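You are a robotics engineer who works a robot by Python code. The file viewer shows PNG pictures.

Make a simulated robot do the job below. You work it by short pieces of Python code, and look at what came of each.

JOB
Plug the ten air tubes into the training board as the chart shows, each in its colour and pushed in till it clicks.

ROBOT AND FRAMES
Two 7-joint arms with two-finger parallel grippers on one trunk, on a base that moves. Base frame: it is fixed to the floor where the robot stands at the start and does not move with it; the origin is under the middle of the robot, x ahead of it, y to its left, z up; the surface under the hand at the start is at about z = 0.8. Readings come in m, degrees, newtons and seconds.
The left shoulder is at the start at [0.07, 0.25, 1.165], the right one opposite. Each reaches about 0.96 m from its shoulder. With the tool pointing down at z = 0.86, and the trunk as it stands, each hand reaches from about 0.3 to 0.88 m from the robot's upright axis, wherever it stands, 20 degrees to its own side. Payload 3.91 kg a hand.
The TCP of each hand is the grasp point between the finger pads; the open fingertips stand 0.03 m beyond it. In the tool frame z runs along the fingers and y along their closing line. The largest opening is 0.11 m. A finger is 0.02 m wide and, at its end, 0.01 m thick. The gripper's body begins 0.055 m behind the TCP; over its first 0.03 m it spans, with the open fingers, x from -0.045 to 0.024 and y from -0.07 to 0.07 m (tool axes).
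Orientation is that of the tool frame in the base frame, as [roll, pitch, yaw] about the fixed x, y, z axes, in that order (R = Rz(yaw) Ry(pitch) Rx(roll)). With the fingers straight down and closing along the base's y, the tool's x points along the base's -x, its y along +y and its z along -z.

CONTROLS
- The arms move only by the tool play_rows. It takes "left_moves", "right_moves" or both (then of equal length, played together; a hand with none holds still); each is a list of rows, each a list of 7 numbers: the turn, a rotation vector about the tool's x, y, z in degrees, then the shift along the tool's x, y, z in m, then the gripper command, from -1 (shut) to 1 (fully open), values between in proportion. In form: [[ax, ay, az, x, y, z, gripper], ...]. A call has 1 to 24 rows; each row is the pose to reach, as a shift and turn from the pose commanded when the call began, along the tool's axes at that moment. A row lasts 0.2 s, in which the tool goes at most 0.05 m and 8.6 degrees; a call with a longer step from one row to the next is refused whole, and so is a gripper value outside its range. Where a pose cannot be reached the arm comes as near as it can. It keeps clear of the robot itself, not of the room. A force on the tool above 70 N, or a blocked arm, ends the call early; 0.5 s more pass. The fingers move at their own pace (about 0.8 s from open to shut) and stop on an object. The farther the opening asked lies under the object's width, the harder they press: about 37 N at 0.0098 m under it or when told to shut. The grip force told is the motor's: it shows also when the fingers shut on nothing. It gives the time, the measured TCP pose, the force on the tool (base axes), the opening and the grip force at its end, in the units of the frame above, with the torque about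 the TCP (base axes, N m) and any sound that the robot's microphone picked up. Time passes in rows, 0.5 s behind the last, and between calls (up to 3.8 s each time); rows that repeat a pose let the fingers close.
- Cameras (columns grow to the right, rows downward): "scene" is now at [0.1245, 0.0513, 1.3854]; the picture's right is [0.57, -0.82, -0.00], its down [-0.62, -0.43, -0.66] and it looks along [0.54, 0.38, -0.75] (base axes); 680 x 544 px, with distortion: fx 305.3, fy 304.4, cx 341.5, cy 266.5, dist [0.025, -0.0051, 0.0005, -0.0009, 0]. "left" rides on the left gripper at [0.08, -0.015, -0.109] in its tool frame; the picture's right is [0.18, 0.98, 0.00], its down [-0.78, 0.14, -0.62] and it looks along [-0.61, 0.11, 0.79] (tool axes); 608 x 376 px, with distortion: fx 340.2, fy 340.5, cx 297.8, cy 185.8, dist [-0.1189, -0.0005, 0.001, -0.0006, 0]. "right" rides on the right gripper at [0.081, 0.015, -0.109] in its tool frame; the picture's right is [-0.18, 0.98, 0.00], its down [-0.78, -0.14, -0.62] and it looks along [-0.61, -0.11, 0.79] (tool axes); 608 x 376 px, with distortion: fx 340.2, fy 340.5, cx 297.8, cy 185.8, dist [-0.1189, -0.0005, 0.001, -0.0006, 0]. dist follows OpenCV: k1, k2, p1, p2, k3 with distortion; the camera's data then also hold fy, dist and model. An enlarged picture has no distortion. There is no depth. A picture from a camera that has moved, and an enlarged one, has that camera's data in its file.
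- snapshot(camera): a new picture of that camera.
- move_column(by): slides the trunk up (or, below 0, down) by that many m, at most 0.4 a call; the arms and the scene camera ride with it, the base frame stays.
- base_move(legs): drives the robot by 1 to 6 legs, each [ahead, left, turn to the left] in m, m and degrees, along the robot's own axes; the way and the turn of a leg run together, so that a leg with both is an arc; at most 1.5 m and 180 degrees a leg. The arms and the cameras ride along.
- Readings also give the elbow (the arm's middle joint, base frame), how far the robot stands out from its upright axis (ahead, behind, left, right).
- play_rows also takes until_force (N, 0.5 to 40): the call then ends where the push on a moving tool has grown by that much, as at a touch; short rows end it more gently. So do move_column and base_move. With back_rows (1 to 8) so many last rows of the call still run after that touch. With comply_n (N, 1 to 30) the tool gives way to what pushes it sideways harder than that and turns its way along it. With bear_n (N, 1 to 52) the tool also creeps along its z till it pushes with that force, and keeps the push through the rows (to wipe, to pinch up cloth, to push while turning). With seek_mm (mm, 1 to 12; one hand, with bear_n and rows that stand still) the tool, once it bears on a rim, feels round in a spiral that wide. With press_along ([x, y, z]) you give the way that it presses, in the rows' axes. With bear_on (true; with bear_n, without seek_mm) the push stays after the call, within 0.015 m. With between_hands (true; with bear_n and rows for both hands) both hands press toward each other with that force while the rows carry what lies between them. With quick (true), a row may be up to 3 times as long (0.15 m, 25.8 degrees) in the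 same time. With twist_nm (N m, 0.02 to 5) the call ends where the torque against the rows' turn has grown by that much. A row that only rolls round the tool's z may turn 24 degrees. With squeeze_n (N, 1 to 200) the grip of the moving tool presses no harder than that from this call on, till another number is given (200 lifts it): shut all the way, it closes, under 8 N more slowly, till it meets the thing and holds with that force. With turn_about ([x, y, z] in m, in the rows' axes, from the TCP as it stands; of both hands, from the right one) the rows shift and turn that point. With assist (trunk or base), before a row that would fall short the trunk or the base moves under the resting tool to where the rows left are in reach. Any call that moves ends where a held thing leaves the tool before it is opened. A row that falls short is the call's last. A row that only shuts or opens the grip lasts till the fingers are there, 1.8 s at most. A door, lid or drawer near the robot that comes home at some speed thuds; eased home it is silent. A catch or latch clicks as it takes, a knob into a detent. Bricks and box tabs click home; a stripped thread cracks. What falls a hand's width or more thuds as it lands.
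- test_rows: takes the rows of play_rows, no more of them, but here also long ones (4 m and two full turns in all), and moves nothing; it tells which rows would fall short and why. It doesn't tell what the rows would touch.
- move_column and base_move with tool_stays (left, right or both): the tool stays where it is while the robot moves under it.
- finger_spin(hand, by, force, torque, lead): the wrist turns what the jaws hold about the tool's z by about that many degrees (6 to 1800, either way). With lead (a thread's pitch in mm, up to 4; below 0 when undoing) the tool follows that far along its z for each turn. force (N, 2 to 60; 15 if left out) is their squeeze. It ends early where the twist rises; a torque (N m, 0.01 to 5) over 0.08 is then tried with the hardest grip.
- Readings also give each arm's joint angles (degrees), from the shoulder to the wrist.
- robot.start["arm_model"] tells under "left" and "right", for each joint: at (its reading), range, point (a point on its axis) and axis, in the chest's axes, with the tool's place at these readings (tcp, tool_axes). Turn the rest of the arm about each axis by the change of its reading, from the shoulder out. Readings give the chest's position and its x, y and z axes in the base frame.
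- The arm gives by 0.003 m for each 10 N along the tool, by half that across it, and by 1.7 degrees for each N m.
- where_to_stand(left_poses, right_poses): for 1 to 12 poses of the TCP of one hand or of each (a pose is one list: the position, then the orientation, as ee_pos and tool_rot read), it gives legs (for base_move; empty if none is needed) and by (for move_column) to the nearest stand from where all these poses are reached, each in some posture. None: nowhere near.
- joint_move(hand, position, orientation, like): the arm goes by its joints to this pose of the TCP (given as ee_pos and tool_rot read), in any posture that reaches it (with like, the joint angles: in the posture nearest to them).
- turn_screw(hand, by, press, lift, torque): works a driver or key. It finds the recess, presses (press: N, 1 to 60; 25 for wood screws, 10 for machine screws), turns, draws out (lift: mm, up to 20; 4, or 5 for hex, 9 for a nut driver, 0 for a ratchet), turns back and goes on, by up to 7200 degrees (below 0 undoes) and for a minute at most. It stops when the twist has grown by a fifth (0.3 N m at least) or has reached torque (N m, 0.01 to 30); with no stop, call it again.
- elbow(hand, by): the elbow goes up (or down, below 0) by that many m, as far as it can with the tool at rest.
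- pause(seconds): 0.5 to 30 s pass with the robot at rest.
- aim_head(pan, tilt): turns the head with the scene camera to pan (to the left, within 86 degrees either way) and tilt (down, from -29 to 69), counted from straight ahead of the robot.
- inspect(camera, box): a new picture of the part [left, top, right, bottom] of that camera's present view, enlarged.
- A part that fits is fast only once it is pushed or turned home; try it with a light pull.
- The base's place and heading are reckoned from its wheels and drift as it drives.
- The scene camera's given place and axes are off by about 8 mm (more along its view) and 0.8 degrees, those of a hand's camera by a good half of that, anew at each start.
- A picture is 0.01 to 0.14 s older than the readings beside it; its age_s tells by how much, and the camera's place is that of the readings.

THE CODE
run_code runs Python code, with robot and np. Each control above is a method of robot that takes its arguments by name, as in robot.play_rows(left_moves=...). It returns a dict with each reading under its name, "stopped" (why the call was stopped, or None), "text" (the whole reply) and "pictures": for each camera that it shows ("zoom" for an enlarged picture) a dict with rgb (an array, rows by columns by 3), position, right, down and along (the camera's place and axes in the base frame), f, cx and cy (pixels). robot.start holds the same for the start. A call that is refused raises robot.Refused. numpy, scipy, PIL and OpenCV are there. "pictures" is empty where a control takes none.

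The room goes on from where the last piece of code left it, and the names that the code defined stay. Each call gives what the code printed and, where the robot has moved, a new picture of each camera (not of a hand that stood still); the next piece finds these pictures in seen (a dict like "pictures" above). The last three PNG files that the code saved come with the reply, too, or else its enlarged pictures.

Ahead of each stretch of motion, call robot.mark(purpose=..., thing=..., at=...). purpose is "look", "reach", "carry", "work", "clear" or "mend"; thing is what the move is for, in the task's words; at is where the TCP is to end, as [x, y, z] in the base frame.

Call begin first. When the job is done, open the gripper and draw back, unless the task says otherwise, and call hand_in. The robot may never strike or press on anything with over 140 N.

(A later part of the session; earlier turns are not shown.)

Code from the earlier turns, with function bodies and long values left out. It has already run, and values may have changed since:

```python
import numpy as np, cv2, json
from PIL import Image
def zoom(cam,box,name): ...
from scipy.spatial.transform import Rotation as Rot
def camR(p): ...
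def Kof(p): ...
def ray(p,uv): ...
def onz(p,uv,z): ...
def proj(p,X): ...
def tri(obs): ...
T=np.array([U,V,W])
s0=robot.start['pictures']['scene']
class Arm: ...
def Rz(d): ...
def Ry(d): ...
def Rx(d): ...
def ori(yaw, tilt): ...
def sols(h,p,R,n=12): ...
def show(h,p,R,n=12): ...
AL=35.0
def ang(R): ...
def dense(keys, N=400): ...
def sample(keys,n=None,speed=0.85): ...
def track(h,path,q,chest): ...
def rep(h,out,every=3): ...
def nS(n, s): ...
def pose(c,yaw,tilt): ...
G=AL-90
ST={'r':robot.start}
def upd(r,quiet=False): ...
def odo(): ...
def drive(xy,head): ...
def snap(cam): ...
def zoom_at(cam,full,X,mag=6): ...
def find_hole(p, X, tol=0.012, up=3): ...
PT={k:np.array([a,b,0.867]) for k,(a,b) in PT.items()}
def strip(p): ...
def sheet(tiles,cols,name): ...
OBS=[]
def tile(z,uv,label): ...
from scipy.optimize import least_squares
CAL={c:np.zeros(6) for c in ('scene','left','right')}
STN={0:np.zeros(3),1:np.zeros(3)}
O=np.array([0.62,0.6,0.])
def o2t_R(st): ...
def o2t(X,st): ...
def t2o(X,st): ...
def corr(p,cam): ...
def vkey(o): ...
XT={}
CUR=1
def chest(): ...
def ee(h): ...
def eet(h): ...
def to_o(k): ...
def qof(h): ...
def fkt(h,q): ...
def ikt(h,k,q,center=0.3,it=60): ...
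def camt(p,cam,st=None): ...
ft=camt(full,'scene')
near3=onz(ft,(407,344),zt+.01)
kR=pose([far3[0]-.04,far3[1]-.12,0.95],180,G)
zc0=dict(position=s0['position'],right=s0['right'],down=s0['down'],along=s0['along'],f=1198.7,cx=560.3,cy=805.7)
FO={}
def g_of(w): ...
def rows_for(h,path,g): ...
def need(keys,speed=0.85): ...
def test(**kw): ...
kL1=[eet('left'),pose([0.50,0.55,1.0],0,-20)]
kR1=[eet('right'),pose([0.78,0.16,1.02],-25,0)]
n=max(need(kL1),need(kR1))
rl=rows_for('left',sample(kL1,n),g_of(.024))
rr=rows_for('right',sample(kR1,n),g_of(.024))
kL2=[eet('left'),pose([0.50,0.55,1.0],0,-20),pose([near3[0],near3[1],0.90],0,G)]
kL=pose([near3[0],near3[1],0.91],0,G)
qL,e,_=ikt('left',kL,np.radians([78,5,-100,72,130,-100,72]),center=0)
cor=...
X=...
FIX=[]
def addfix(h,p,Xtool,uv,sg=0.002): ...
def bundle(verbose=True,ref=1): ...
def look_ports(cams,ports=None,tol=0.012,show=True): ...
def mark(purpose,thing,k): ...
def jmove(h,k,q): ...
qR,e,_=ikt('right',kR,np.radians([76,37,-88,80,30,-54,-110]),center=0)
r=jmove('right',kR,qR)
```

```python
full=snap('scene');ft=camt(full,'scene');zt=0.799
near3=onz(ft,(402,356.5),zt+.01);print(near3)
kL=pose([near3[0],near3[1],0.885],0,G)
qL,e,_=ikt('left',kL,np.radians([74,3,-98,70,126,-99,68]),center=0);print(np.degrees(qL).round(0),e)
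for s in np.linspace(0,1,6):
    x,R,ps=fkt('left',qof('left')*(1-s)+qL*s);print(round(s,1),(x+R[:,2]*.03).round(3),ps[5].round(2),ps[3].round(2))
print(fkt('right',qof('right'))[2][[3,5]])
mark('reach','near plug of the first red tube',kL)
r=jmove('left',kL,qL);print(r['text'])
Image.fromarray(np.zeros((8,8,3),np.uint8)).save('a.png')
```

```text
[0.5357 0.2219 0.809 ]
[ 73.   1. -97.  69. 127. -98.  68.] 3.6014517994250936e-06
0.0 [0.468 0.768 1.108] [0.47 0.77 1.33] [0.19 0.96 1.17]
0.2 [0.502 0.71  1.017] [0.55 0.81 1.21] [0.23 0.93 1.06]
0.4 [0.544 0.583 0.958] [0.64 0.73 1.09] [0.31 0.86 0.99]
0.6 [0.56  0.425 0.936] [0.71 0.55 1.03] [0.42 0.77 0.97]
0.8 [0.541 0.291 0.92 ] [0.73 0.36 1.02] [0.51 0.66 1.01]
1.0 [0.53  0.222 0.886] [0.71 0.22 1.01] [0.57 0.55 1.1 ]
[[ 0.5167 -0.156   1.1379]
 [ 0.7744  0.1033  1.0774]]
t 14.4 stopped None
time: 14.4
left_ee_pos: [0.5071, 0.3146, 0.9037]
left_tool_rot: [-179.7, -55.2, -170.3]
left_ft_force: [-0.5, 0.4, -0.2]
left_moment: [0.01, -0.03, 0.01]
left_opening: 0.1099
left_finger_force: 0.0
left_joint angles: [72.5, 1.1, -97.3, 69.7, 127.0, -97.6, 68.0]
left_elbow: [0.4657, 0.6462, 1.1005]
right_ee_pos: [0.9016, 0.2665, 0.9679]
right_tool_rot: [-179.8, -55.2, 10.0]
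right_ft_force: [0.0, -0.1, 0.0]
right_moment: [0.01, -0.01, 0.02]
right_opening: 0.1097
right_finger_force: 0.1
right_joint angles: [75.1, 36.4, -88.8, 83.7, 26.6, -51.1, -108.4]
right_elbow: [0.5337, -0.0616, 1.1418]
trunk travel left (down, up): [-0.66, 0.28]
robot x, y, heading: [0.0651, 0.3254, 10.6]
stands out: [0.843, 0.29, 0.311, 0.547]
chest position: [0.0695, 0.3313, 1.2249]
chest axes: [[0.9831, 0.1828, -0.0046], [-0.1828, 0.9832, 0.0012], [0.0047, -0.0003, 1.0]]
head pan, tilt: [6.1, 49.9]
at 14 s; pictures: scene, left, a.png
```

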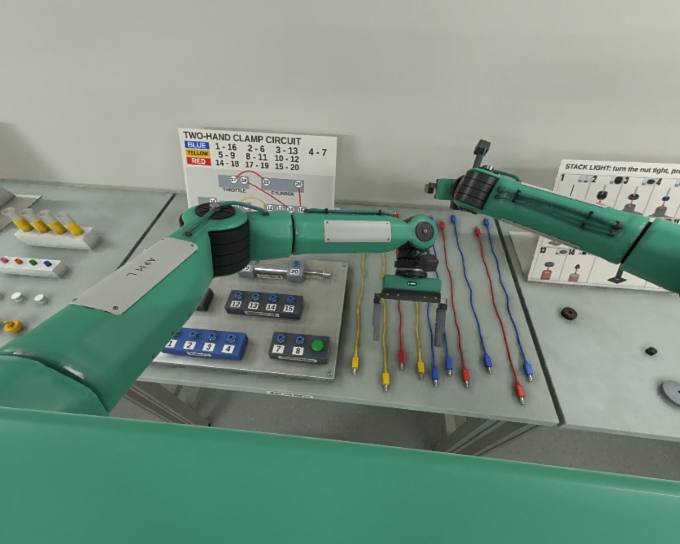

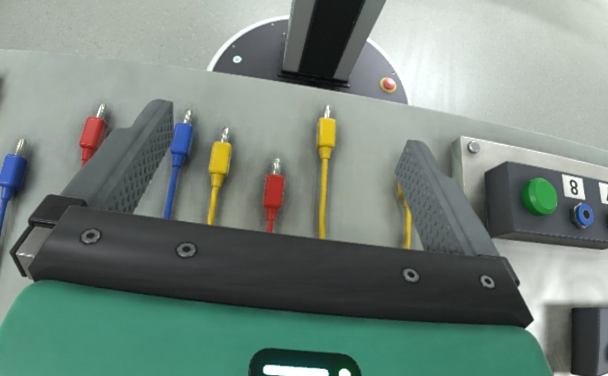

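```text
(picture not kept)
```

```python
look_ports(['left','scene']);bundle()
def zt_at(cam,Xt,mag=6):
    full=corr(snap(cam),cam);z=zoom_at(cam,full,t2o(Xt,CUR),mag)
    return None if z is None else camt(z,cam)
a=zt_at('left',near3,4.5);b=zt_at('scene',near3);c=zt_at('right',[0.995,0.227,0.807])
Image.fromarray(a['rgb']).resize((1216,756),Image.LANCZOS).save('a.png');Image.fromarray(b['rgb']).save('b.png');Image.fromarray(c['rgb']).save('c.png')
```

```text
left [(8, [-2.8, -2.0])]
scene [(2, [-0.2, -0.2]), (3, [-0.2, -0.2]), (4, [-0.2, -0.1]), (7, [-0.1, -0.1]), (8, [-0.3, -0.1]), (12, [-0.2, -0.2]), (13, [-0.2, -0.2]), (14, [-0.2, -0.2]), (15, [-0.2, -0.2]), (20, [-0.1, -0.1])]
rms 0.23 max 0.8 fix max 5.9 zport 0.85 +- 0.0006 pitch 0.04195
scene [ 5.1  8.2 -9.4] [0.04 0.   0.65] sd [0.8 0.7 0.8] [0.06 0.08 0.06]
left [1.4 0.8 0.3] [-0.04  0.12  0.16] sd [0.3 0.3 0.4] [0.06 0.06 0.06]
right [ 3.7  1.  10.3] [ 0.73 -0.36  0.53] sd [0.4 0.5 0.4] [0.18 0.12 0.08]
view dev max 0.77 0.09
at 14 s; pictures: a.png, b.png, c.png
```

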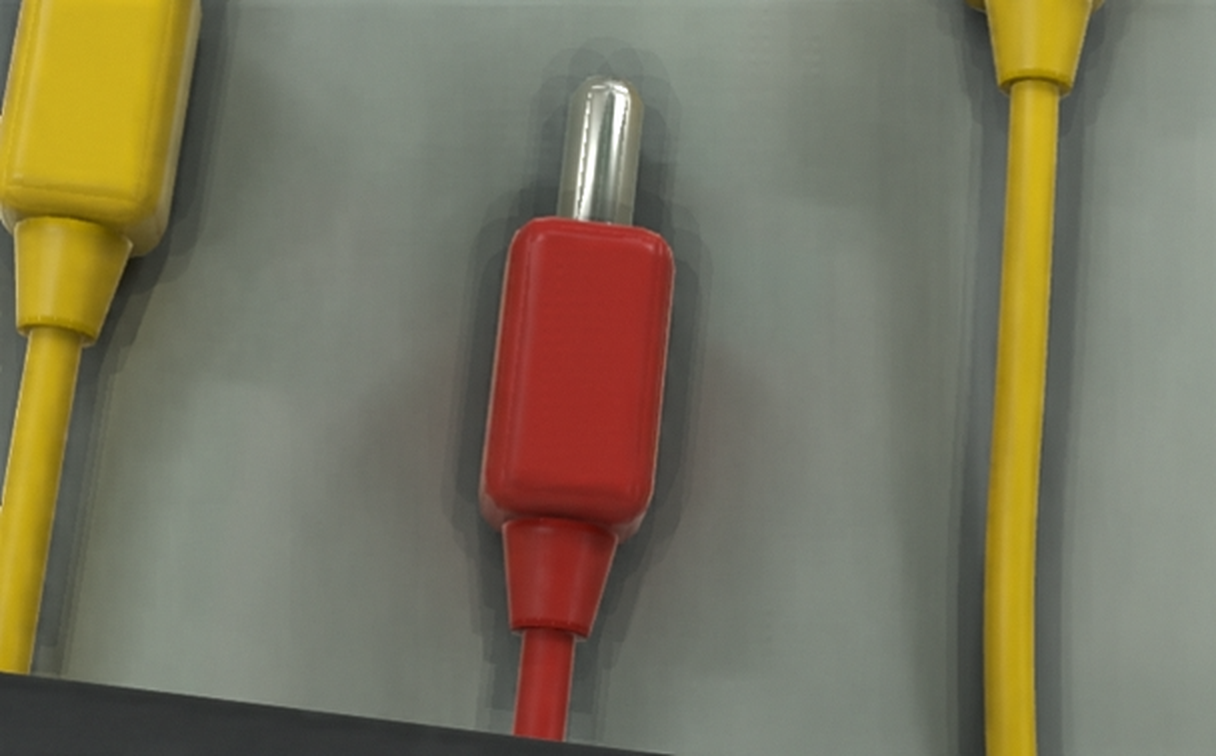

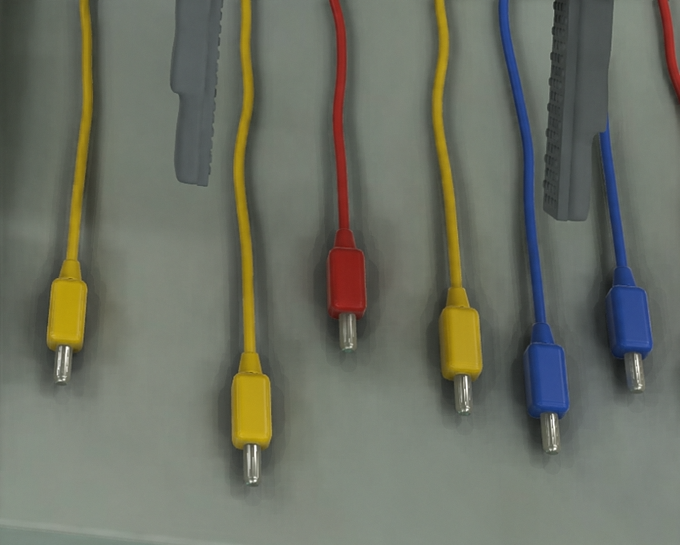

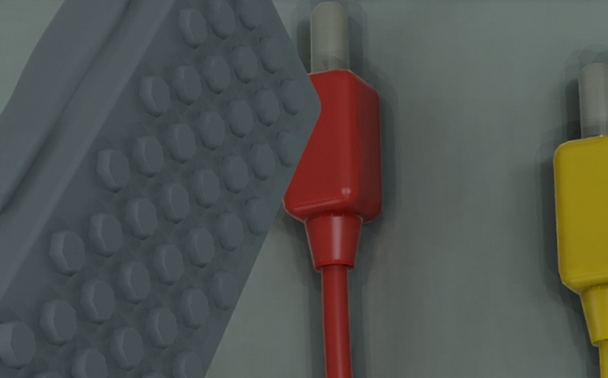

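```python
DIM=dict(hw=0.007,hl=0.013,r=0.0022,lc=0.009,r1=0.005,r2=0.0032,rt=0.0022)
def chroma(im,col):
    im=im.astype(np.float32);R_,G_,B_=im[...,0],im[...,1],im[...,2];s=R_+G_+B_+30
    if col=='r': return (R_-G_)/s/0.13
    if col=='y': return np.minimum(R_-B_,G_-B_)/s/0.15
    if col=='b': return (B_-np.maximum(R_,G_*0.9))/s/0.10
def sdf(X,D):
    # plug frame: x toward the stem
    q=np.abs(X)-np.array([D['hl'],D['hw'],D['hw']])+D['r']
    box=np.linalg.norm(np.maximum(q,0),axis=-1)+np.minimum(q.max(-1),0)-D['r']
    rho=np.hypot(X[...,1],X[...,2]);a=-X[...,0]-D['hl']
    rr=D['r1']+(D['r2']-D['r1'])*np.clip(a/D['lc'],0,1)
    cone=np.maximum(rho-rr,np.maximum(a-D['lc'],-a-0.002))
    tube=np.maximum(rho-D['rt'],-a)
    return np.minimum(box,np.minimum(cone,tube))
def edge_pts(p,col,c,Rp,margin,nmax=350):
    m=(cv2.GaussianBlur(chroma(p['rgb'],col),(0,0),0.7)>1).astype(np.uint8)
    cs,_=cv2.findContours(m,cv2.RETR_EXTERNAL,cv2.CHAIN_APPROX_NONE)
    cs=[k[:,0,:] for k in cs if len(k)>30]
    if not cs: return np.zeros((0,3)),np.zeros((0,2))
    pts=np.vstack(cs).astype(float);H,Wd=m.shape
    pts=pts[(pts[:,0]>1)&(pts[:,0]<Wd-2)&(pts[:,1]>1)&(pts[:,1]<H-2)]
    if len(pts)<3: return np.zeros((0,3)),np.zeros((0,2))
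    d=ray(p,pts);s,X=mins(p,d,c,Rp,DIM,True)
    k=(np.abs(s)<margin)&(X[:,0]>-DIM['hl']-DIM['lc']-0.004);d,pts=d[k],pts[k]
    st=max(1,len(d)//nmax);return d[::st],pts[::st]
def mins(p,d,c,Rp,D,ret=False):
    o=(p['position']-c)@Rp;dd=d@Rp;t0=-(dd@o);t=t0[:,None]+np.linspace(-0.03,0.03,61)
    X=o+dd[:,None,:]*t[...,None];s=sdf(X,D);i=s.argmin(1);t1=t[np.arange(len(d)),i][:,None]+np.linspace(-0.001,0.001,9)
    X=o+dd[:,None,:]*t1[...,None];s=sdf(X,D);i=s.argmin(1);k=np.arange(len(d))
    return (s[k,i],X[k,i]) if ret else s[k,i]
def fitplug(views,col,c,Rp,free=(0,1,5),dims=(),margins=(0.008,0.003,0.0012),prior=None):
    c=np.array(c,float);D=dict(DIM);free=list(free);c0=c.copy();R00=Rp.copy()
    for mg in margins:
        E=[edge_pts(p,col,c,Rp,mg) for p in views]
        def un(x):
            e=np.zeros(6);e[free]=x[:len(free)];D2=dict(D);D2.update({k:D[k]+x[len(free)+i] for i,k in enumerate(dims)})
            return c+e[:3],Rot.from_rotvec(e[3:]*50).as_matrix()@Rp,D2
        def f(x):
            c2,R2,D2=un(x);r=[(mins(p,d,c2,R2,D2)+0.5*np.linalg.norm(c2-p['position'])/p['f'])/0.00015 for p,(d,_) in zip(views,E) if len(d)]
            if prior is not None: r.append(prior(c2,R2))
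            return np.concatenate(r)
        if sum(len(d) for d,_ in E)<20: return None
        s=least_squares(f,np.zeros(len(free)+len(dims)),loss='cauchy',f_scale=max(1,mg/0.0012),x_scale=1e-3,diff_step=None,max_nfev=30,jac=lambda x:np.array([(f(x+1e-5*e)-f(x-1e-5*e))/2e-5 for e in np.eye(len(x))]).T)
        c,Rp,D=un(s.x)
    return dict(c=c,R=Rp,D=D,n=[len(d) for d,_ in E],med=float(np.median(np.abs(s.fun))*0.15),yaw=float(np.degrees(np.arctan2(Rp[1,0],Rp[0,0]))))
def draw_plug(p,c,Rp,half=130,size=300):
    im=p['rgb'].copy();hl,hw=DIM['hl'],DIM['hw'];uv0=proj(p,c)
    C=np.array([[x,y,z] for x in (-hl,hl) for y in (-hw,hw) for z in (-hw,hw)]);uv=proj(p,c+C@Rp.T)
    for i in range(8):
        for j in range(i):
            if (C[i]!=C[j]).sum()==1: cv2.line(im,tuple((uv[i]*16).astype(int)),tuple((uv[j]*16).astype(int)),(0,255,0),1,cv2.LINE_AA,4)
    u2=proj(p,c+np.array([[hl,0,0],[hl+DIM.get('ls',0.014),0,0]])@Rp.T);cv2.line(im,tuple((u2[0]*16).astype(int)),tuple((u2[1]*16).astype(int)),(255,0,255),1,cv2.LINE_AA,4)
    half=int(0.035*p['f']/np.linalg.norm(c-p['position']));x,y=uv0.astype(int);im=cv2.copyMakeBorder(im,2*half,2*half,2*half,2*half,0)[y+half:y+3*half,x+half:x+3*half]
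    return cv2.resize(im,(size,size),interpolation=cv2.INTER_AREA)
f1=fitplug([a,b],'r',near3,Rz(180),free=(0,1,2,5));print(f1)
f1=fitplug([a,b],'r',f1['c'],f1['R'],free=(0,1,2,5),dims=('hw','hl','r','lc','r1','r2','rt'),margins=(0.002,0.001));print(f1)
DIM.update(f1['D'])
for uv in [(606/2,76/2)]:
    X=onz(a,uv,f1['c'][2]);print('tip',(X-f1['c'])@f1['R'])
print('stem width',np.linalg.norm(onz(a,(562/2,170/2),f1['c'][2])-onz(a,(636/2,176/2),f1['c'][2])))
b2=zt_at('scene',[0.995,0.227,0.807])
f2=fitplug([c,b2],'r',[0.998,0.227,0.807],Rz(0),free=(0,1,2,5));print(f2)
sheet([draw_plug(a,f1['c'],f1['R']),draw_plug(b,f1['c'],f1['R']),draw_plug(c,f2['c'],f2['R']),draw_plug(b2,f2['c'],f2['R'])],4,'a.png')
```

```text
{'c': array([0.5317, 0.2192, 0.7911]), 'R': array([[-0.9998,  0.0218,  0.    ],
       [-0.0218, -0.9998,  0.    ],
       [ 0.    ,  0.    ,  1.    ]]), 'D': {'hw': 0.007, 'hl': 0.013, 'r': 0.0022, 'lc': 0.009, 'r1': 0.005, 'r2': 0.0032, 'rt': 0.0022}, 'n': [509, 72], 'med': 0.3033750484672716, 'yaw': -178.74869981826274}
{'c': array([0.533 , 0.2192, 0.7978]), 'R': array([[-0.9999,  0.0152,  0.    ],
       [-0.0152, -0.9999,  0.    ],
       [ 0.    ,  0.    ,  1.    ]]), 'D': {'hw': np.float64(0.006527655388063449), 'hl': np.float64(0.012134926694558039), 'r': np.float64(0.0027343936651227385), 'lc': np.float64(0.008140857415131767), 'r1': np.float64(0.004542385094128985), 'r2': np.float64(0.0031119446077746108), 'rt': np.float64(0.0020110162872970893)}, 'n': [426, 100], 'med': 0.051565623980272514, 'yaw': -179.1309285133382}
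tip [0.0264 0.0003 0.    ]
stem width 0.006078044437786203
{'c': array([1.0043, 0.2273, 0.8007]), 'R': array([[ 0.9996, -0.0299,  0.    ],
       [ 0.0299,  0.9996,  0.    ],
       [ 0.    ,  0.    ,  1.    ]]), 'D': {'hw': np.float64(0.006527655388063449), 'hl': np.float64(0.012134926694558039), 'r': np.float64(0.0027343936651227385), 'lc': np.float64(0.008140857415131767), 'r1': np.float64(0.004542385094128985), 'r2': np.float64(0.0031119446077746108), 'rt': np.float64(0.0020110162872970893)}, 'n': [400, 52], 'med': 0.09280768770657555, 'yaw': 1.7105975196867484}
at 14 s; pictures: a.png
```

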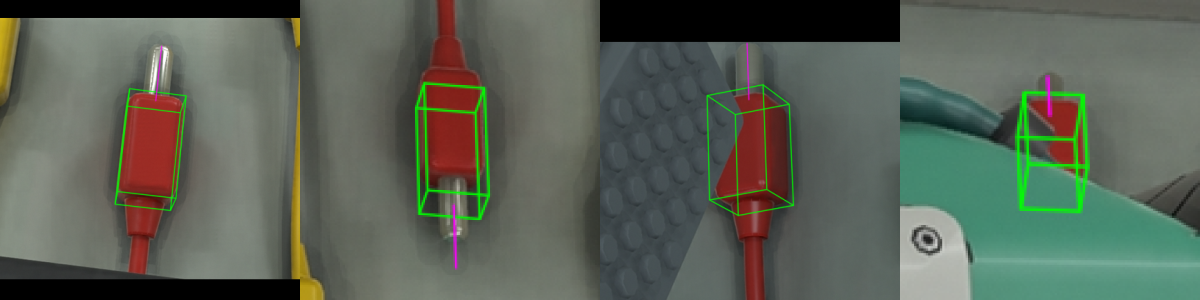

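```python
print(tri([(a,(606/2,78/2)),(b,(348.5,349))]))
DIM.update(hw=0.006,hl=0.0115,r=0.002,lc=0.008,r1=0.0042,r2=0.003,rt=0.002)
for zc in (0.806,):
    fa=fitplug([a],'r',onz(a,(289,190),zc+.004)-[0,0,.004],Rz(181));fb=fitplug([b],'r',onz(b,(347,283),zc),Rz(181))
    print(fa['c'],fa['med'],fb['c'],fb['med'])
    X,e=tri([(a,proj(a,fa['c'])),(b,proj(b,fb['c']))]);print(X,e)
f1=fitplug([a,b],'r',X,fa['R'],free=(0,1,2,5),dims=('hw','hl','r','lc','r1','r2','rt'),margins=(0.002,0.001));print(f1)
DIM.update(f1['D'])
X=onz(a,(606/2,76/2),f1['c'][2]);print('tip',(X-f1['c'])@f1['R'])
print('stem width',np.linalg.norm(onz(a,(562/2,170/2),f1['c'][2])-onz(a,(636/2,176/2),f1['c'][2])))
sheet([draw_plug(a,f1['c'],f1['R']),draw_plug(b,f1['c'],f1['R'])],2,'a.png')
```

```text
(array([0.5101, 0.2192, 0.8059]), [0.001, 0.001])
[0.5351 0.2187 0.806 ] 0.1383852667240634 [0.5347 0.2207 0.806 ] 0.16667407546327748
[0.535  0.2196 0.8049] [0.0009, 0.0009]
{'c': array([0.5325, 0.2192, 0.7975]), 'R': array([[-0.9999,  0.0149,  0.    ],
       [-0.0149, -0.9999,  0.    ],
       [ 0.    ,  0.    ,  1.    ]]), 'D': {'hw': np.float64(0.0065464950477117185), 'hl': np.float64(0.012122639864118547), 'r': np.float64(0.0031914507505190295), 'lc': np.float64(0.008479228411910117), 'r1': np.float64(0.004629575171633768), 'r2': np.float64(0.003118093182276185), 'rt': np.float64(0.0020060851072483516)}, 'n': [514, 104], 'med': 0.05527062861086481, 'yaw': -179.1444186985711}
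tip [0.0261 0.0003 0.    ]
stem width 0.006088223387806289
at 14 s; pictures: a.png
```

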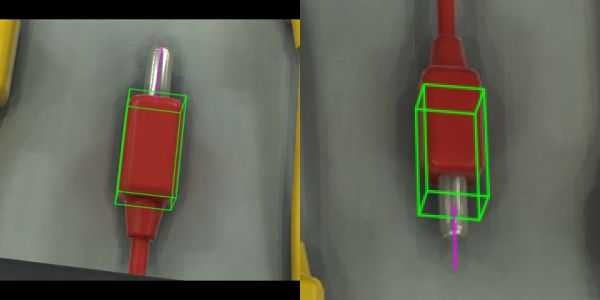

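```python
ZC=0.806
DIM.update(hw=0.0063,hl=0.0117,r=0.0025,lc=0.008,r1=0.0044,r2=0.003,rt=0.002)
f1=fitplug([a],'r',fa['c'],fa['R'],free=(0,1,5),dims=('hw','hl','r','lc','r1','r2','rt'),margins=(0.002,0.001));print(f1)
DIM.update(f1['D']);DIM['ls']=0.0136
GR={'left':1.0,'right':1.0}
def state(h):
    r=ST['r'];p,R=eet(h)
    print(h,'tcp',p,'q',r[h+'_joint angles'],'F',r[h+'_ft_force'],'M',r[h+'_moment'],'open',r[h+'_opening'],'grip',r[h+'_finger_force'],'elbow',o2t(r[h+'_elbow'],CUR).round(2))
def extra(r):
    t=r['text'].split('\n');known=('time','left_','right_','trunk','robot x','stands','chest','head')
    e=[l for l in t if not l.startswith(known)]
    if e: print('  >>',' | '.join(e))
def play(paths,grips=None,check=True,**kw):
    grips=grips or {};a={}
    for h,pth in paths.items():
        g=grips.get(h,GR[h]);a[h+'_moves']=rows_for(h,pth,g)
    if check:
        t=robot.test_rows(**a)['text']
        if 'every row is in reach' not in t: raise RuntimeError(t)
    r=upd(robot.play_rows(**a,**kw));extra(r)
    for h in paths:
        GR[h]=a[h+'_moves'][-1][6];state(h)
    return r
def go(keys,grips=None,speed=0.85,**kw):
    ks={h:[eet(h)]+list(k) for h,k in keys.items()}
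    n=max(need(k,speed) for k in ks.values())
    return play({h:sample(k,n) for h,k in ks.items()},grips,**kw)
OPEN=g_of(0.023)
k=pose(f1['c']+[0,0,0.022],f1['yaw']+180,G)
mark('reach','near plug of the first red tube',pose(f1['c'],f1['yaw']+180,G))
r=go({'left':[k]},{'left':OPEN},speed=0.3)
a=zt_at('left',f1['c'],4)
f=fitplug([a],'r',f1['c'],f1['R']);print(f['c'],f['yaw'],f['med'],f['n'])
f=fitplug([a],'r',f['c'],f['R'],free=(0,1,2,5),margins=(0.001,));print(f['c'],f['yaw'],f['med'],f['n'])
Image.fromarray(a['rgb']).save('a.png')
```

```text
{'c': array([0.5347, 0.2189, 0.806 ]), 'R': array([[-0.9999,  0.015 ,  0.    ],
       [-0.015 , -0.9999,  0.    ],
       [ 0.    ,  0.    ,  1.    ]]), 'D': {'hw': np.float64(0.006321152356172746), 'hl': np.float64(0.011414708393366908), 'r': np.float64(0.002966842260357243), 'lc': np.float64(0.0086591573473618), 'r1': np.float64(0.004572128376919481), 'r2': np.float64(0.0029845666287783247), 'rt': np.float64(0.0019362878769321199)}, 'n': [524], 'med': 0.04431999118262027, 'yaw': -179.1399903435624}
t 15.8 stopped None
  >> left joints allow a turn about the tool's z of: [240.0, -120.0]
left tcp [0.552  0.2204 0.8464] q [67.8, -0.5, -98.9, 64.3, 123.2, -96.2, 64.3] F [0.9, 0.3, -0.1] M [0.02, -0.01, 0.01] open 0.023 grip 0.0 elbow [0.56 0.55 1.07]
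[0.5345 0.2186 0.806 ] -179.17876940724574 0.1055143409021131 [627]
[0.5335 0.2188 0.8038] -179.19707299848716 0.056633999076661286 [628]
at 16 s; pictures: scene, left, a.png
```

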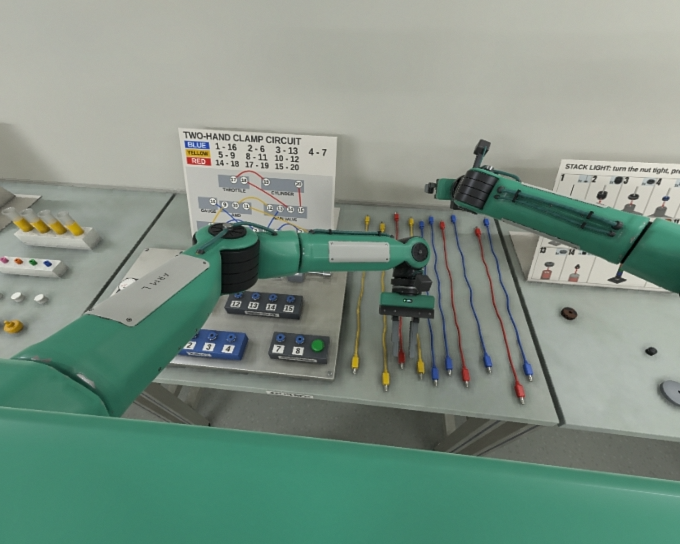

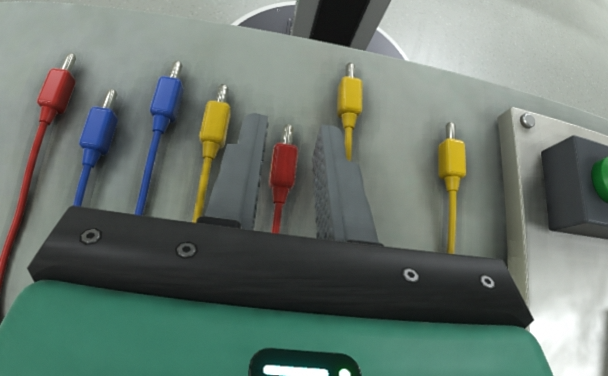

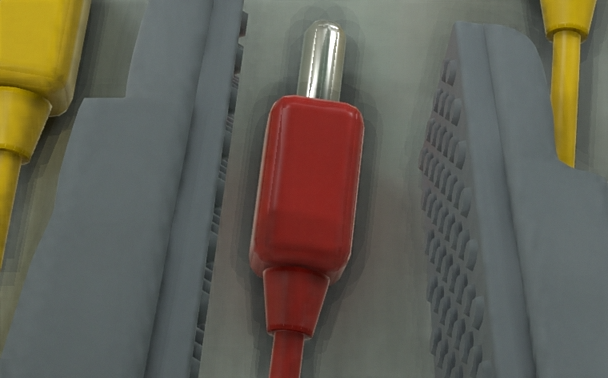

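```python
for i,b_ in enumerate([[215,100,316,163],[285,110,386,173]]):
    p=robot.inspect(camera='left',box=b_)['pictures']['zoom'];p['ee']=ee('left');p['op']=ST['r']['left_opening'];FO['left',2+i]=p
sheet([FO['left',2]['rgb'],FO['left',3]['rgb']],2,'b.png')
cN=np.array([0.5343,0.2186,ZC]);yawN=-179.18
k1=pose(cN+[0,0,0.008],yawN+180,G)
path=sample([eet('left'),k1],3)+[pose(cN+[0,0,dz],yawN+180,G) for dz in np.arange(0.0065,-0.0061,-0.0015)]
r=play({'left':path},until_force=2.5)
print(r['text'])
a=zt_at('left',cN,4)
f=fitplug([a],'r',cN,Rz(yawN),free=(0,1,2,5),margins=(0.004,0.001,));print(f['c'],f['yaw'],f['med'],f['n'])
p,R=eet('left');ct=R.T@(f['c']-p);print('in tool',ct,'n,s',ct@nS(1,0),ct@nS(0,1))
Image.fromarray(a['rgb']).save('a.png')
```

```text
t 18.3 stopped stopped in row 10 (left hand): the force on the tool changed by as much as was asked; the commanded pose now lies on the row's line, as far along as the tool got
  >> left joints allow a turn about the tool's z of: [230.0, -130.0] | stopped in row 10 (left hand): the force on the tool changed by as much as was asked; the commanded pose now lies on the row's line, as far along as the tool got
left tcp [0.5549 0.2179 0.8257] q [66.7, -2.0, -100.4, 60.6, 122.9, -95.8, 61.8] F [0.4, -0.1, 0.9] M [0.0, 0.0, 0.0] open 0.023 grip 0.2 elbow [0.55 0.53 1.06]
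time: 18.3
left_ee_pos: [0.5086, 0.3109, 0.8257]
left_tool_rot: [179.6, -54.9, -168.8]
left_ft_force: [0.4, -0.1, 0.9]
left_moment: [0.0, 0.0, 0.0]
left_opening: 0.023
left_finger_force: 0.2
left_joint angles: [66.7, -2.0, -100.4, 60.6, 122.9, -95.8, 61.8]
left_elbow: [0.4524, 0.6215, 1.0643]
right_ee_pos: [0.9017, 0.2665, 0.9678]
right_tool_rot: [-179.8, -55.2, 10.0]
right_ft_force: [0.1, 1.0, 0.3]
right_moment: [-0.01, -0.02, -0.03]
right_opening: 0.1097
right_finger_force: 0.1
right_joint angles: [75.2, 36.4, -88.7, 83.7, 26.6, -51.2, -108.4]
right_elbow: [0.5333, -0.0646, 1.1404]
left joints allow a turn about the tool's z of: [230.0, -130.0]
trunk travel left (down, up): [-0.66, 0.28]
robot x, y, heading: [0.0651, 0.3254, 10.6]
stands out: [0.843, 0.29, 0.31, 0.547]
chest position: [0.0694, 0.33, 1.2246]
chest axes: [[0.9831, 0.1828, -0.0046], [-0.1828, 0.9831, 0.0013], [0.0047, -0.0004, 1.0]]
head pan, tilt: [6.1, 49.9]
stopped in row 10 (left hand): the force on the tool changed by as much as was asked; the commanded pose now lies on the row's line, as far along as the tool got
[0.5341 0.219  0.8018] -179.8015765995694 0.1288643264854669 [661]
in tool [-0.0076  0.0014  0.0307] n,s -0.023872492646383497 0.020758112161057638
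at 18 s; pictures: scene, left, b.png, a.png
```

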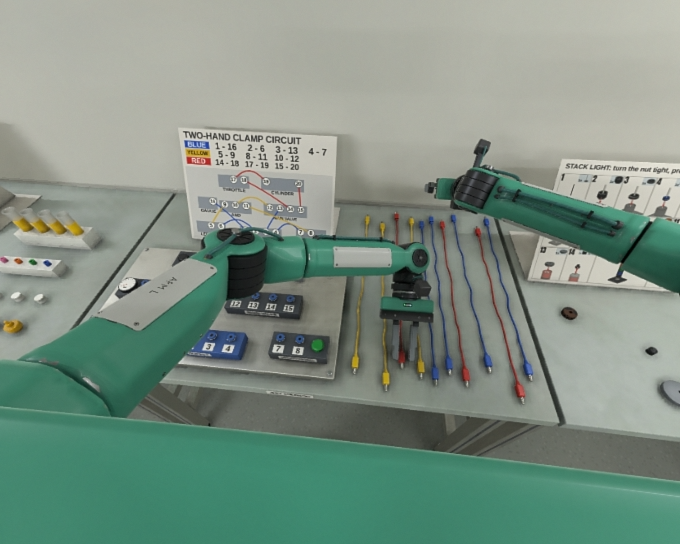

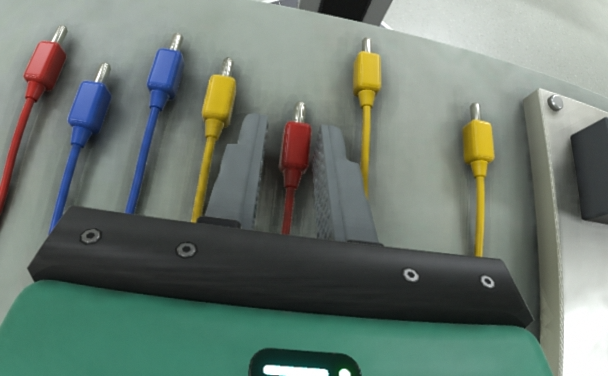

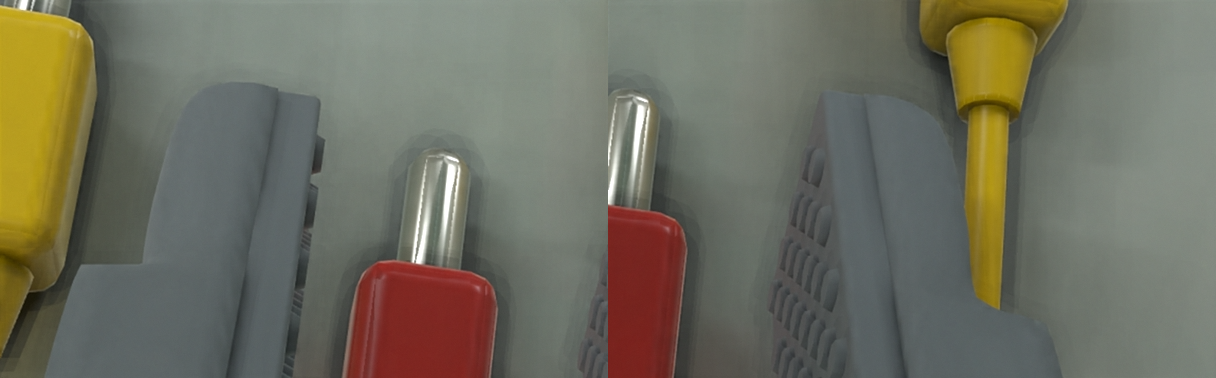

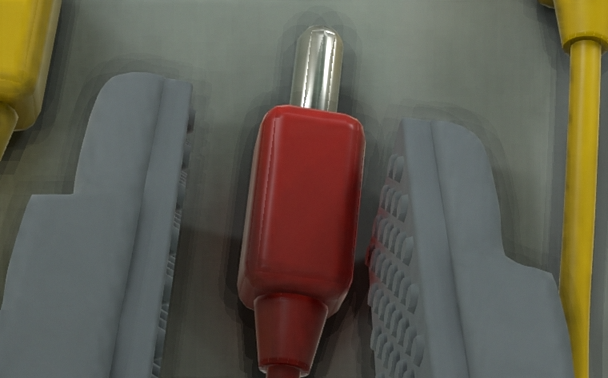

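```python
cor[('left',2)]=[(321,96)];cor[('left',3)]=[(215,91),(159,309)]
def fingerfit(h,cor):
    D=[]
    for (hh,i),uvs in cor.items():
        if hh!=h: continue
        p=FO[h,i];pe,Re=p['ee'];R=camR(p)
        for sx,uv in zip((1,-1),uvs):
            v=R.T@ray(p,uv);D.append((R.T@Re,R.T@(pe-p['position']),sx,(-1,1)[i%2],p['op'],v[:2]/v[2]))
    def f(x):
        r=[]
        for M,t,sx,sy,op,xy in D:
            y=Rot.from_rotvec(-x[3:6]).apply(M@np.array([sx*x[6],sy*(op/2+x[7]),0.03])+t-x[:3]);r+=list((y[:2]/y[2]-xy)/0.001)
        return np.r_[r,(x[3:6]-CAL[h][3:])/0.002]
    s=least_squares(f,np.r_[CAL[h],0.0095,0.0005],x_scale=1e-3)
    print(h,(s.x[:3]*1e3).round(1),np.degrees(s.x[3:6]).round(2),s.x[6:],s.fun.round(1));return s.x
fingerfit('left',cor);fingerfit('right',cor);print(CAL)
b=zt_at('scene',cN);Image.fromarray(b['rgb']).resize((1360,1090),Image.LANCZOS).crop((380,250,980,850)).save('a.png')
```

```text
left [ 3.   0.7 -0.8] [ 0.04 -0.21 -0.09] [0.0098 0.0007] [-3.7  0.9 -2.9  5.  -4.1  1.8 -3.9  2.9  6.  -0.4  3.1 -2.   5.4 -8.3  0.7 -2.9 -2.2]
right [  1.9 -19.3 152.9] [ 0.76 -0.37  0.87] [ 0.0004 -0.0524] [ 0.5  1.1 -0.9 -3.4 -0.4 -1.2  0.8  3.3  0.3 -0.1  3. ]
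{'scene': array([ 0.0051,  0.0082, -0.0094,  0.0007,  0.0001,  0.0113]), 'left': array([ 0.0014,  0.0008,  0.0003, -0.0007,  0.0022,  0.0027]), 'right': array([ 0.0037,  0.001 ,  0.0103,  0.0127, -0.0063,  0.0093])}
at 18 s; pictures: a.png
```

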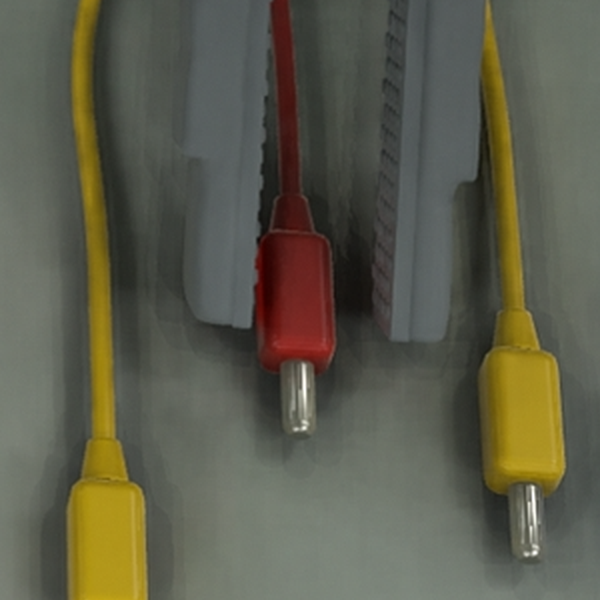

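```python
def cam_in_tool(p,e):
    pe,Re=e;return Re.T@(np.array(p['position'])-pe),Re.T@camR(p)
CT_={'left':[],'right':[]}
for (h,i),p in FO.items():
    if i%2==0: CT_[h].append(cam_in_tool(p,p['ee']))
for h in CT_:
    s=robot.start;CT_[h].append(cam_in_tool(s['pictures'][h],(np.array(s[h+'_ee_pos']),Rot.from_euler('xyz',s[h+'_tool_rot'],degrees=True).as_matrix())))
    CT_[h].append(cam_in_tool(snap(h),ee(h)))
    for t,R in CT_[h]: print(h,t,Rot.from_matrix(R).as_euler('xyz',degrees=True).round(2))
```

```text
left [ 0.0804 -0.0137 -0.1105] [-37.85   0.17  79.67]
left [ 0.0805 -0.0143 -0.1106] [-38.05  -0.1   79.68]
left [ 0.0806 -0.0157 -0.1093] [-38.09   0.09  79.79]
left [ 0.0783 -0.0148 -0.1106] [-37.92  -0.06  79.78]
right [ 0.0811  0.0125 -0.1083] [-37.91  -0.02 100.03]
right [ 0.0811  0.0136 -0.1088] [-38.06   0.05 100.29]
right [ 0.0801  0.0157 -0.1082] [-37.96  -0.03 100.26]
at 18 s; pictures: none, as the robot has not moved
```

```python
NOM={'left':(np.array([0.08,-0.0145,-0.109]),Rot.from_euler('xyz',[-38,0,79.75],degrees=True).as_matrix()),'right':(np.array([0.08,0.0145,-0.109]),Rot.from_euler('xyz',[-38,0,100.25],degrees=True).as_matrix())}
def rigid(p,cam,e=None):
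    if cam=='scene': return p
    pe,Re=ee(cam) if e is None else e;q=dict(p);q['position']=pe+Re@NOM[cam][0];q['right'],q['down'],q['along']=(Re@NOM[cam][1]).T;return q
def fingerfit(h,cor,fixab=None):
    D=[]
    for (hh,i),uvs in cor.items():
        if hh!=h: continue
        p=FO[h,i];R=camR(p)
        for sx,uv in zip((1,-1),uvs):
            v=R.T@ray(p,uv);D.append((NOM[h][1].T,-NOM[h][1].T@NOM[h][0],sx,(-1,1)[i%2],p['op'],v[:2]/v[2]))
    def f(x):
        r=[]
        for M,t,sx,sy,op,xy in D:
            y=Rot.from_rotvec(-x[3:6]).apply(M@np.array([sx*x[6],sy*(op/2+x[7]),0.03])+t-x[:3]);r+=list((y[:2]/y[2]-xy)/0.001)
        return np.r_[r,(x[3:6]-CAL[h][3:])/0.003,[] if fixab is None else (x[6:]-fixab)/1e-5]
    s=least_squares(f,np.r_[CAL[h],0.0095,0.0005],x_scale=1e-3)
    print(h,(s.x[:3]*1e3).round(1),np.degrees(s.x[3:6]).round(2),s.x[6:],s.fun.round(1));return s.x
x=fingerfit('left',cor);AB=x[6:];fingerfit('right',cor,AB)
def makefix():
    FIX.clear()
    for (h,i),uvs in cor.items():
        p=dict(FO[h,i]);R=camR(p)
        for sx,uv in zip((1,-1),uvs):
            v=R.T@ray(p,uv);X=np.array([sx*AB[0],(-1,1)[i%2]*(p['op']/2+AB[1]),0.03])
            FIX.append(dict(cam=h,y=NOM[h][1].T@(X-NOM[h][0]),xy=v[:2]/v[2],sg=0.0012))
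makefix()
import inspect as _i
VS=np.r_[[.0008]*3,[.0022]*3]
def bundle(verbose=True,ref=1):
    for o in OBS:
        if 'xy' not in o:
            o['R']=camR(o['p']);v=o['R'].T@ray(o['p'],o['uv']);o['xy']=v[:2]/v[2]
    sts=sorted({o['st'] for o in OBS}-{ref});views=sorted({vkey(o) for o in OBS});cams=list(CAL)
    ids=list(PT)
    x0=np.r_[np.concatenate([CAL[c] for c in cams]),np.concatenate([STN[s] for s in sts]),np.concatenate([PT[n][:2] for n in PT]),PT[1][2],np.zeros(6*len(views))]
    ci=np.array([cams.index(o['cam']) for o in OBS]);si=np.array([sts.index(o['st'])+1 if o['st']!=ref else 0 for o in OBS]);vi=np.array([views.index(vkey(o)) for o in OBS]);pi=np.array([ids.index(o['n']) for o in OBS])
    Rc=np.array([o['R'] for o in OBS]);pc=np.array([o['p']['position'] for o in OBS]);xy=np.array([o['xy'] for o in OBS]);sg=np.array([o.get('sg',0.0002) for o in OBS])
    fc=np.array([cams.index(o['cam']) for o in FIX]);fy=np.array([o['y'] for o in FIX]);fxy=np.array([o['xy'] for o in FIX]);fs=np.array([o['sg'] for o in FIX])
    def un(x):
        k=0;C=x[:18].reshape(3,6);k=18;S=np.vstack([STN[ref],x[k:k+3*len(sts)].reshape(-1,3)]);k+=3*len(sts)
        Pp=np.c_[x[k:k+40].reshape(20,2),np.full(20,x[k+40])];k+=41
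        return C,S,Pp,x[k:].reshape(-1,6)
    def f(x):
        C,S,Pp,Vw=un(x);d=Pp[pi]-O-np.c_[S[si,:2],np.zeros(len(si))];c,s=np.cos(S[si,2]),np.sin(S[si,2])
        d=np.c_[c*d[:,0]+s*d[:,1],-s*d[:,0]+c*d[:,1],d[:,2]];X=(d+O)@T
        e=C[ci]+Vw[vi];y=np.einsum('nij,ni->nj',Rc,X-pc)-e[:,:3];y=Rot.from_rotvec(-e[:,3:]).apply(y)
        r=(y[:,:2]/y[:,2:]-xy)/sg[:,None]
        y=Rot.from_rotvec(-C[fc,3:]).apply(fy-C[fc,:3]);r2=(y[:,:2]/y[:,2:]-fxy)/fs[:,None]
        pr=np.r_[C[0]/np.r_[.005,.005,.009,[.009]*3],C[1]/np.r_[.003,.003,.006,[.005]*3],C[2]/np.r_[.003,.003,.006,[.005]*3]]
        return np.r_[r.ravel(),r2.ravel(),pr,(Vw/VS).ravel(),(S[1:]/[.2,.2,.3]).ravel()]
    s=least_squares(f,x0,x_scale=1e-3,loss='soft_l1',f_scale=3.)
    C,S,Pp,Vw=un(s.x);sd=np.sqrt(np.diag(np.linalg.inv(s.jac.T@s.jac)))
    for i,c in enumerate(cams): CAL[c]=C[i].copy()
    for i,st in enumerate(sts): STN[st]=S[i+1].copy()
    for i,n in enumerate(ids): PT[n]=Pp[i].copy()
    r=s.fun[:2*len(OBS)].reshape(-1,2);r2=s.fun[2*len(OBS):2*len(OBS)+2*len(FIX)]
    if verbose:
        print('rms',np.sqrt((r**2).mean()).round(2),'max',np.abs(r).max().round(1),'fix max',np.abs(r2).max().round(1),'zport',PT[1][2].round(4),'+-',sd[18+3*len(sts)+40].round(4),'pitch',(np.linalg.norm(PT[1]-PT[4])/3).round(5))
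        for i,c in enumerate(cams): print(c,(C[i][:3]*1e3).round(1),np.degrees(C[i][3:]).round(2),'sd',(sd[6*i:6*i+3]*1e3).round(1),np.degrees(sd[6*i+3:6*i+6]).round(2))
        print('view dev max',(np.abs(Vw[:,:3]).max()*1e3).round(2),np.degrees(np.abs(Vw[:,3:]).max()).round(2))
    return r,Vw,views
bundle()
def zt_at(cam,Xt,mag=6):
    full=corr(rigid(snap(cam),cam),cam);z=zoom_at(cam,full,t2o(Xt,CUR),mag)
    return None if z is None else camt(rigid(z,cam),cam)
def intool(h,f):
    p,R=eet(h);ct=R.T@(f['c']-p);ax=R.T@f['R'][:,0]
    print('in tool: n %.4f y %.4f s %.4f'%(ct@nS(1,0),ct[1],ct@nS(0,1)),'axis tilt n %.1f y %.1f'%(np.degrees(ax@nS(1,0)),np.degrees(ax[1])),'med %.3f'%f['med'],f['n']);return ct,ax
a=zt_at('left',cN,4)
f=fitplug([a],'r',np.r_[cN[:2],0.8257-0.0192],Rz(yawN),free=(0,1,5),dims=('hw','hl','r','lc'),margins=(0.004,0.001,0.0005));print(f['c'],f['D']);intool('left',f)
```

```text
left [ 3.   1.1 -2.5] [ 0.   0.1 -0.1] [0.0099 0.0008] [-0.6 -1.  -0.2  3.8 -0.2  0.9 -0.8  2.4  0.3  0.8 -0.3 -0.6  1.8 -6.3  0.2 -0.2 -1.5]
right [ 1.4 -0.3  8.3] [ 0.56 -0.21  0.82] [0.0099 0.0008] [-0.5 -1.4  1.7  0.5 -1.  -5.4 -0.   6.8 -1.   0.9  1.7 -0.9  0.2]
rms 0.28 max 0.8 fix max 7.6 zport 0.852 +- 0.0008 pitch 0.04204
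scene [  4.8   6.4 -13.3] [0.01 0.01 0.55] sd [1.  0.8 1. ] [0.07 0.09 0.09]
left [ 2.9  1.  -2.6] [-0.06  0.11  0.01] sd [0.3 0.2 0.3] [0.08 0.09 0.07]
right [ 1.  -1.7  8.1] [ 0.09 -0.05  0.67] sd [0.4 0.5 0.3] [0.2  0.13 0.09]
view dev max 0.78 0.1
[0.5335 0.2205 0.8065] {'hw': np.float64(0.006112921150153474), 'hl': np.float64(0.010970405638535975), 'r': np.float64(0.0022196892054734216), 'lc': np.float64(0.009334408473445166), 'r1': np.float64(0.004572128376919481), 'r2': np.float64(0.0029845666287783247), 'rt': np.float64(0.0019362878769321199), 'ls': 0.0136}
in tool: n -0.0192 y 0.0029 s 0.0214 axis tilt n 0.1 y 0.4 med 0.122 [642]
at 18 s; pictures: 233_zoom.png
```

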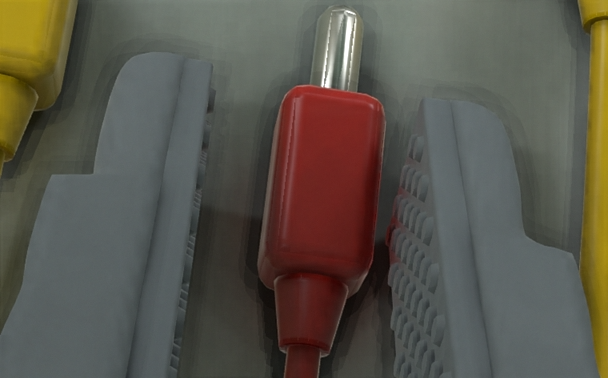

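```python
DIM.update(hw=0.006,hl=0.011,r=0.002,lc=0.009,r1=0.0044,r2=0.003,rt=0.0019,ls=0.014)
N0,S0=-0.0193,0.0195
CT=nS(N0,S0)
def rel(h,d,rv=(0,0,0)):
    p,R=eet(h);return (p+R@np.array(d),R@Rot.from_rotvec(np.radians(rv)).as_matrix())
k=rel('left',nS(0.0004,0.0019)+[0,0.0029,0])
r=play({'left':[k,k,k]},{'left':[OPEN,OPEN,-1]},check=False)
def held(h,col,mag=4,save='a.png',nprior=0.0003):
    p,R=eet(h);c=p+R@CT;a=zt_at(h,p+R@nS(N0,S0+0.008),mag)
    Rp=R@np.array([nS(0,1),np.cross(nS(1,0),nS(0,1)),nS(1,0)]).T
    pr=lambda c2,R2:np.r_[((R.T@(c2-p))@nS(1,0)-N0)/nprior*5,(R2[:,0]@Rp[:,2])/0.01,(R2[:,1]@Rp[:,2])/0.001]
    f=fitplug([a],col,c,Rp,free=(0,1,2,3,4,5),margins=(0.004,0.001,0.0005),prior=pr);intool(h,f)
    if save: Image.fromarray(np.hstack([a['rgb'],draw_plug(a,f['c'],f['R'],size=378)])).save(save)
    return f,a
f,a=held('left','r')
```

```text
t 19.2 stopped None
  >> left joints allow a turn about the tool's z of: [240.0, -130.0]
left tcp [0.5548 0.2201 0.8267] q [66.7, -1.5, -100.4, 61.4, 122.8, -95.7, 62.0] F [0.2, 0.1, -0.5] M [0.03, -0.02, 0.02] open 0.0118 grip 37.2 elbow [0.55 0.54 1.07]
in tool: n -0.0237 y 0.0011 s 0.0229 axis tilt n 0.6 y -1.6 med 0.169 [475]
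at 19 s; pictures: scene, left, a.png
```

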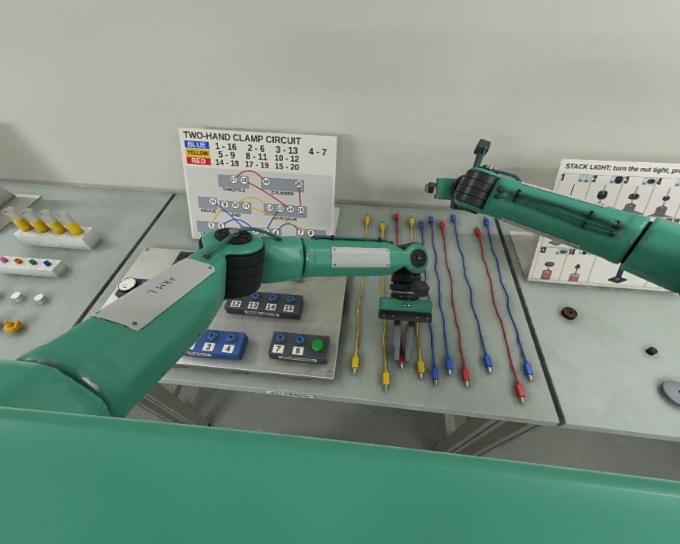

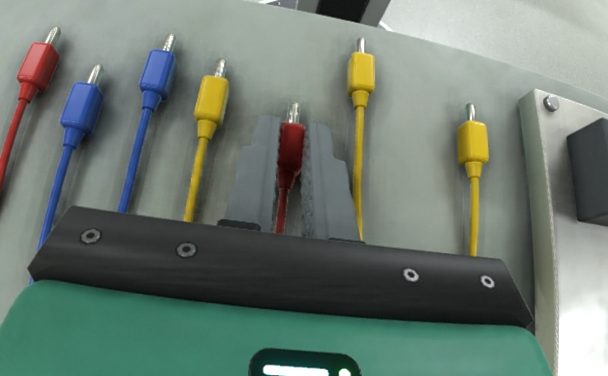

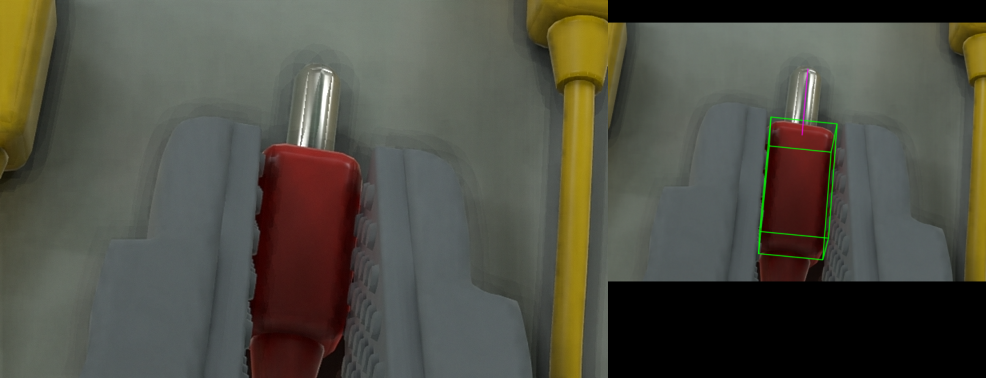

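```python
def plugc(h):
    p,R=eet(h);return p+R@CT
c=plugc('left');print(c)
kw_=pose([0.69,0.37,0.925],-30,AL)
mark('carry','near plug of the first red tube',kw_)
r=go({'left':[pose(c+[0.008,0,0.035],0,G+8),pose([0.61,0.27,0.895],-10,-8),kw_]})
z1=zoom('scene',[270,150,470,350],'a')
```

```text
[0.5353 0.2199 0.8074]
t 23.3 stopped None
  >> left joints allow a turn about the tool's z of: [280.0, -180.0]
left tcp [0.6721 0.3823 0.9439] q [90.9, 35.4, -111.6, 119.5, 44.4, -55.0, 71.8] F [0.5, 0.3, 0.0] M [0.0, -0.02, 0.02] open 0.0118 grip 36.7 elbow [0.52 0.78 1.23]
at 23 s; pictures: scene, left, a.png
```

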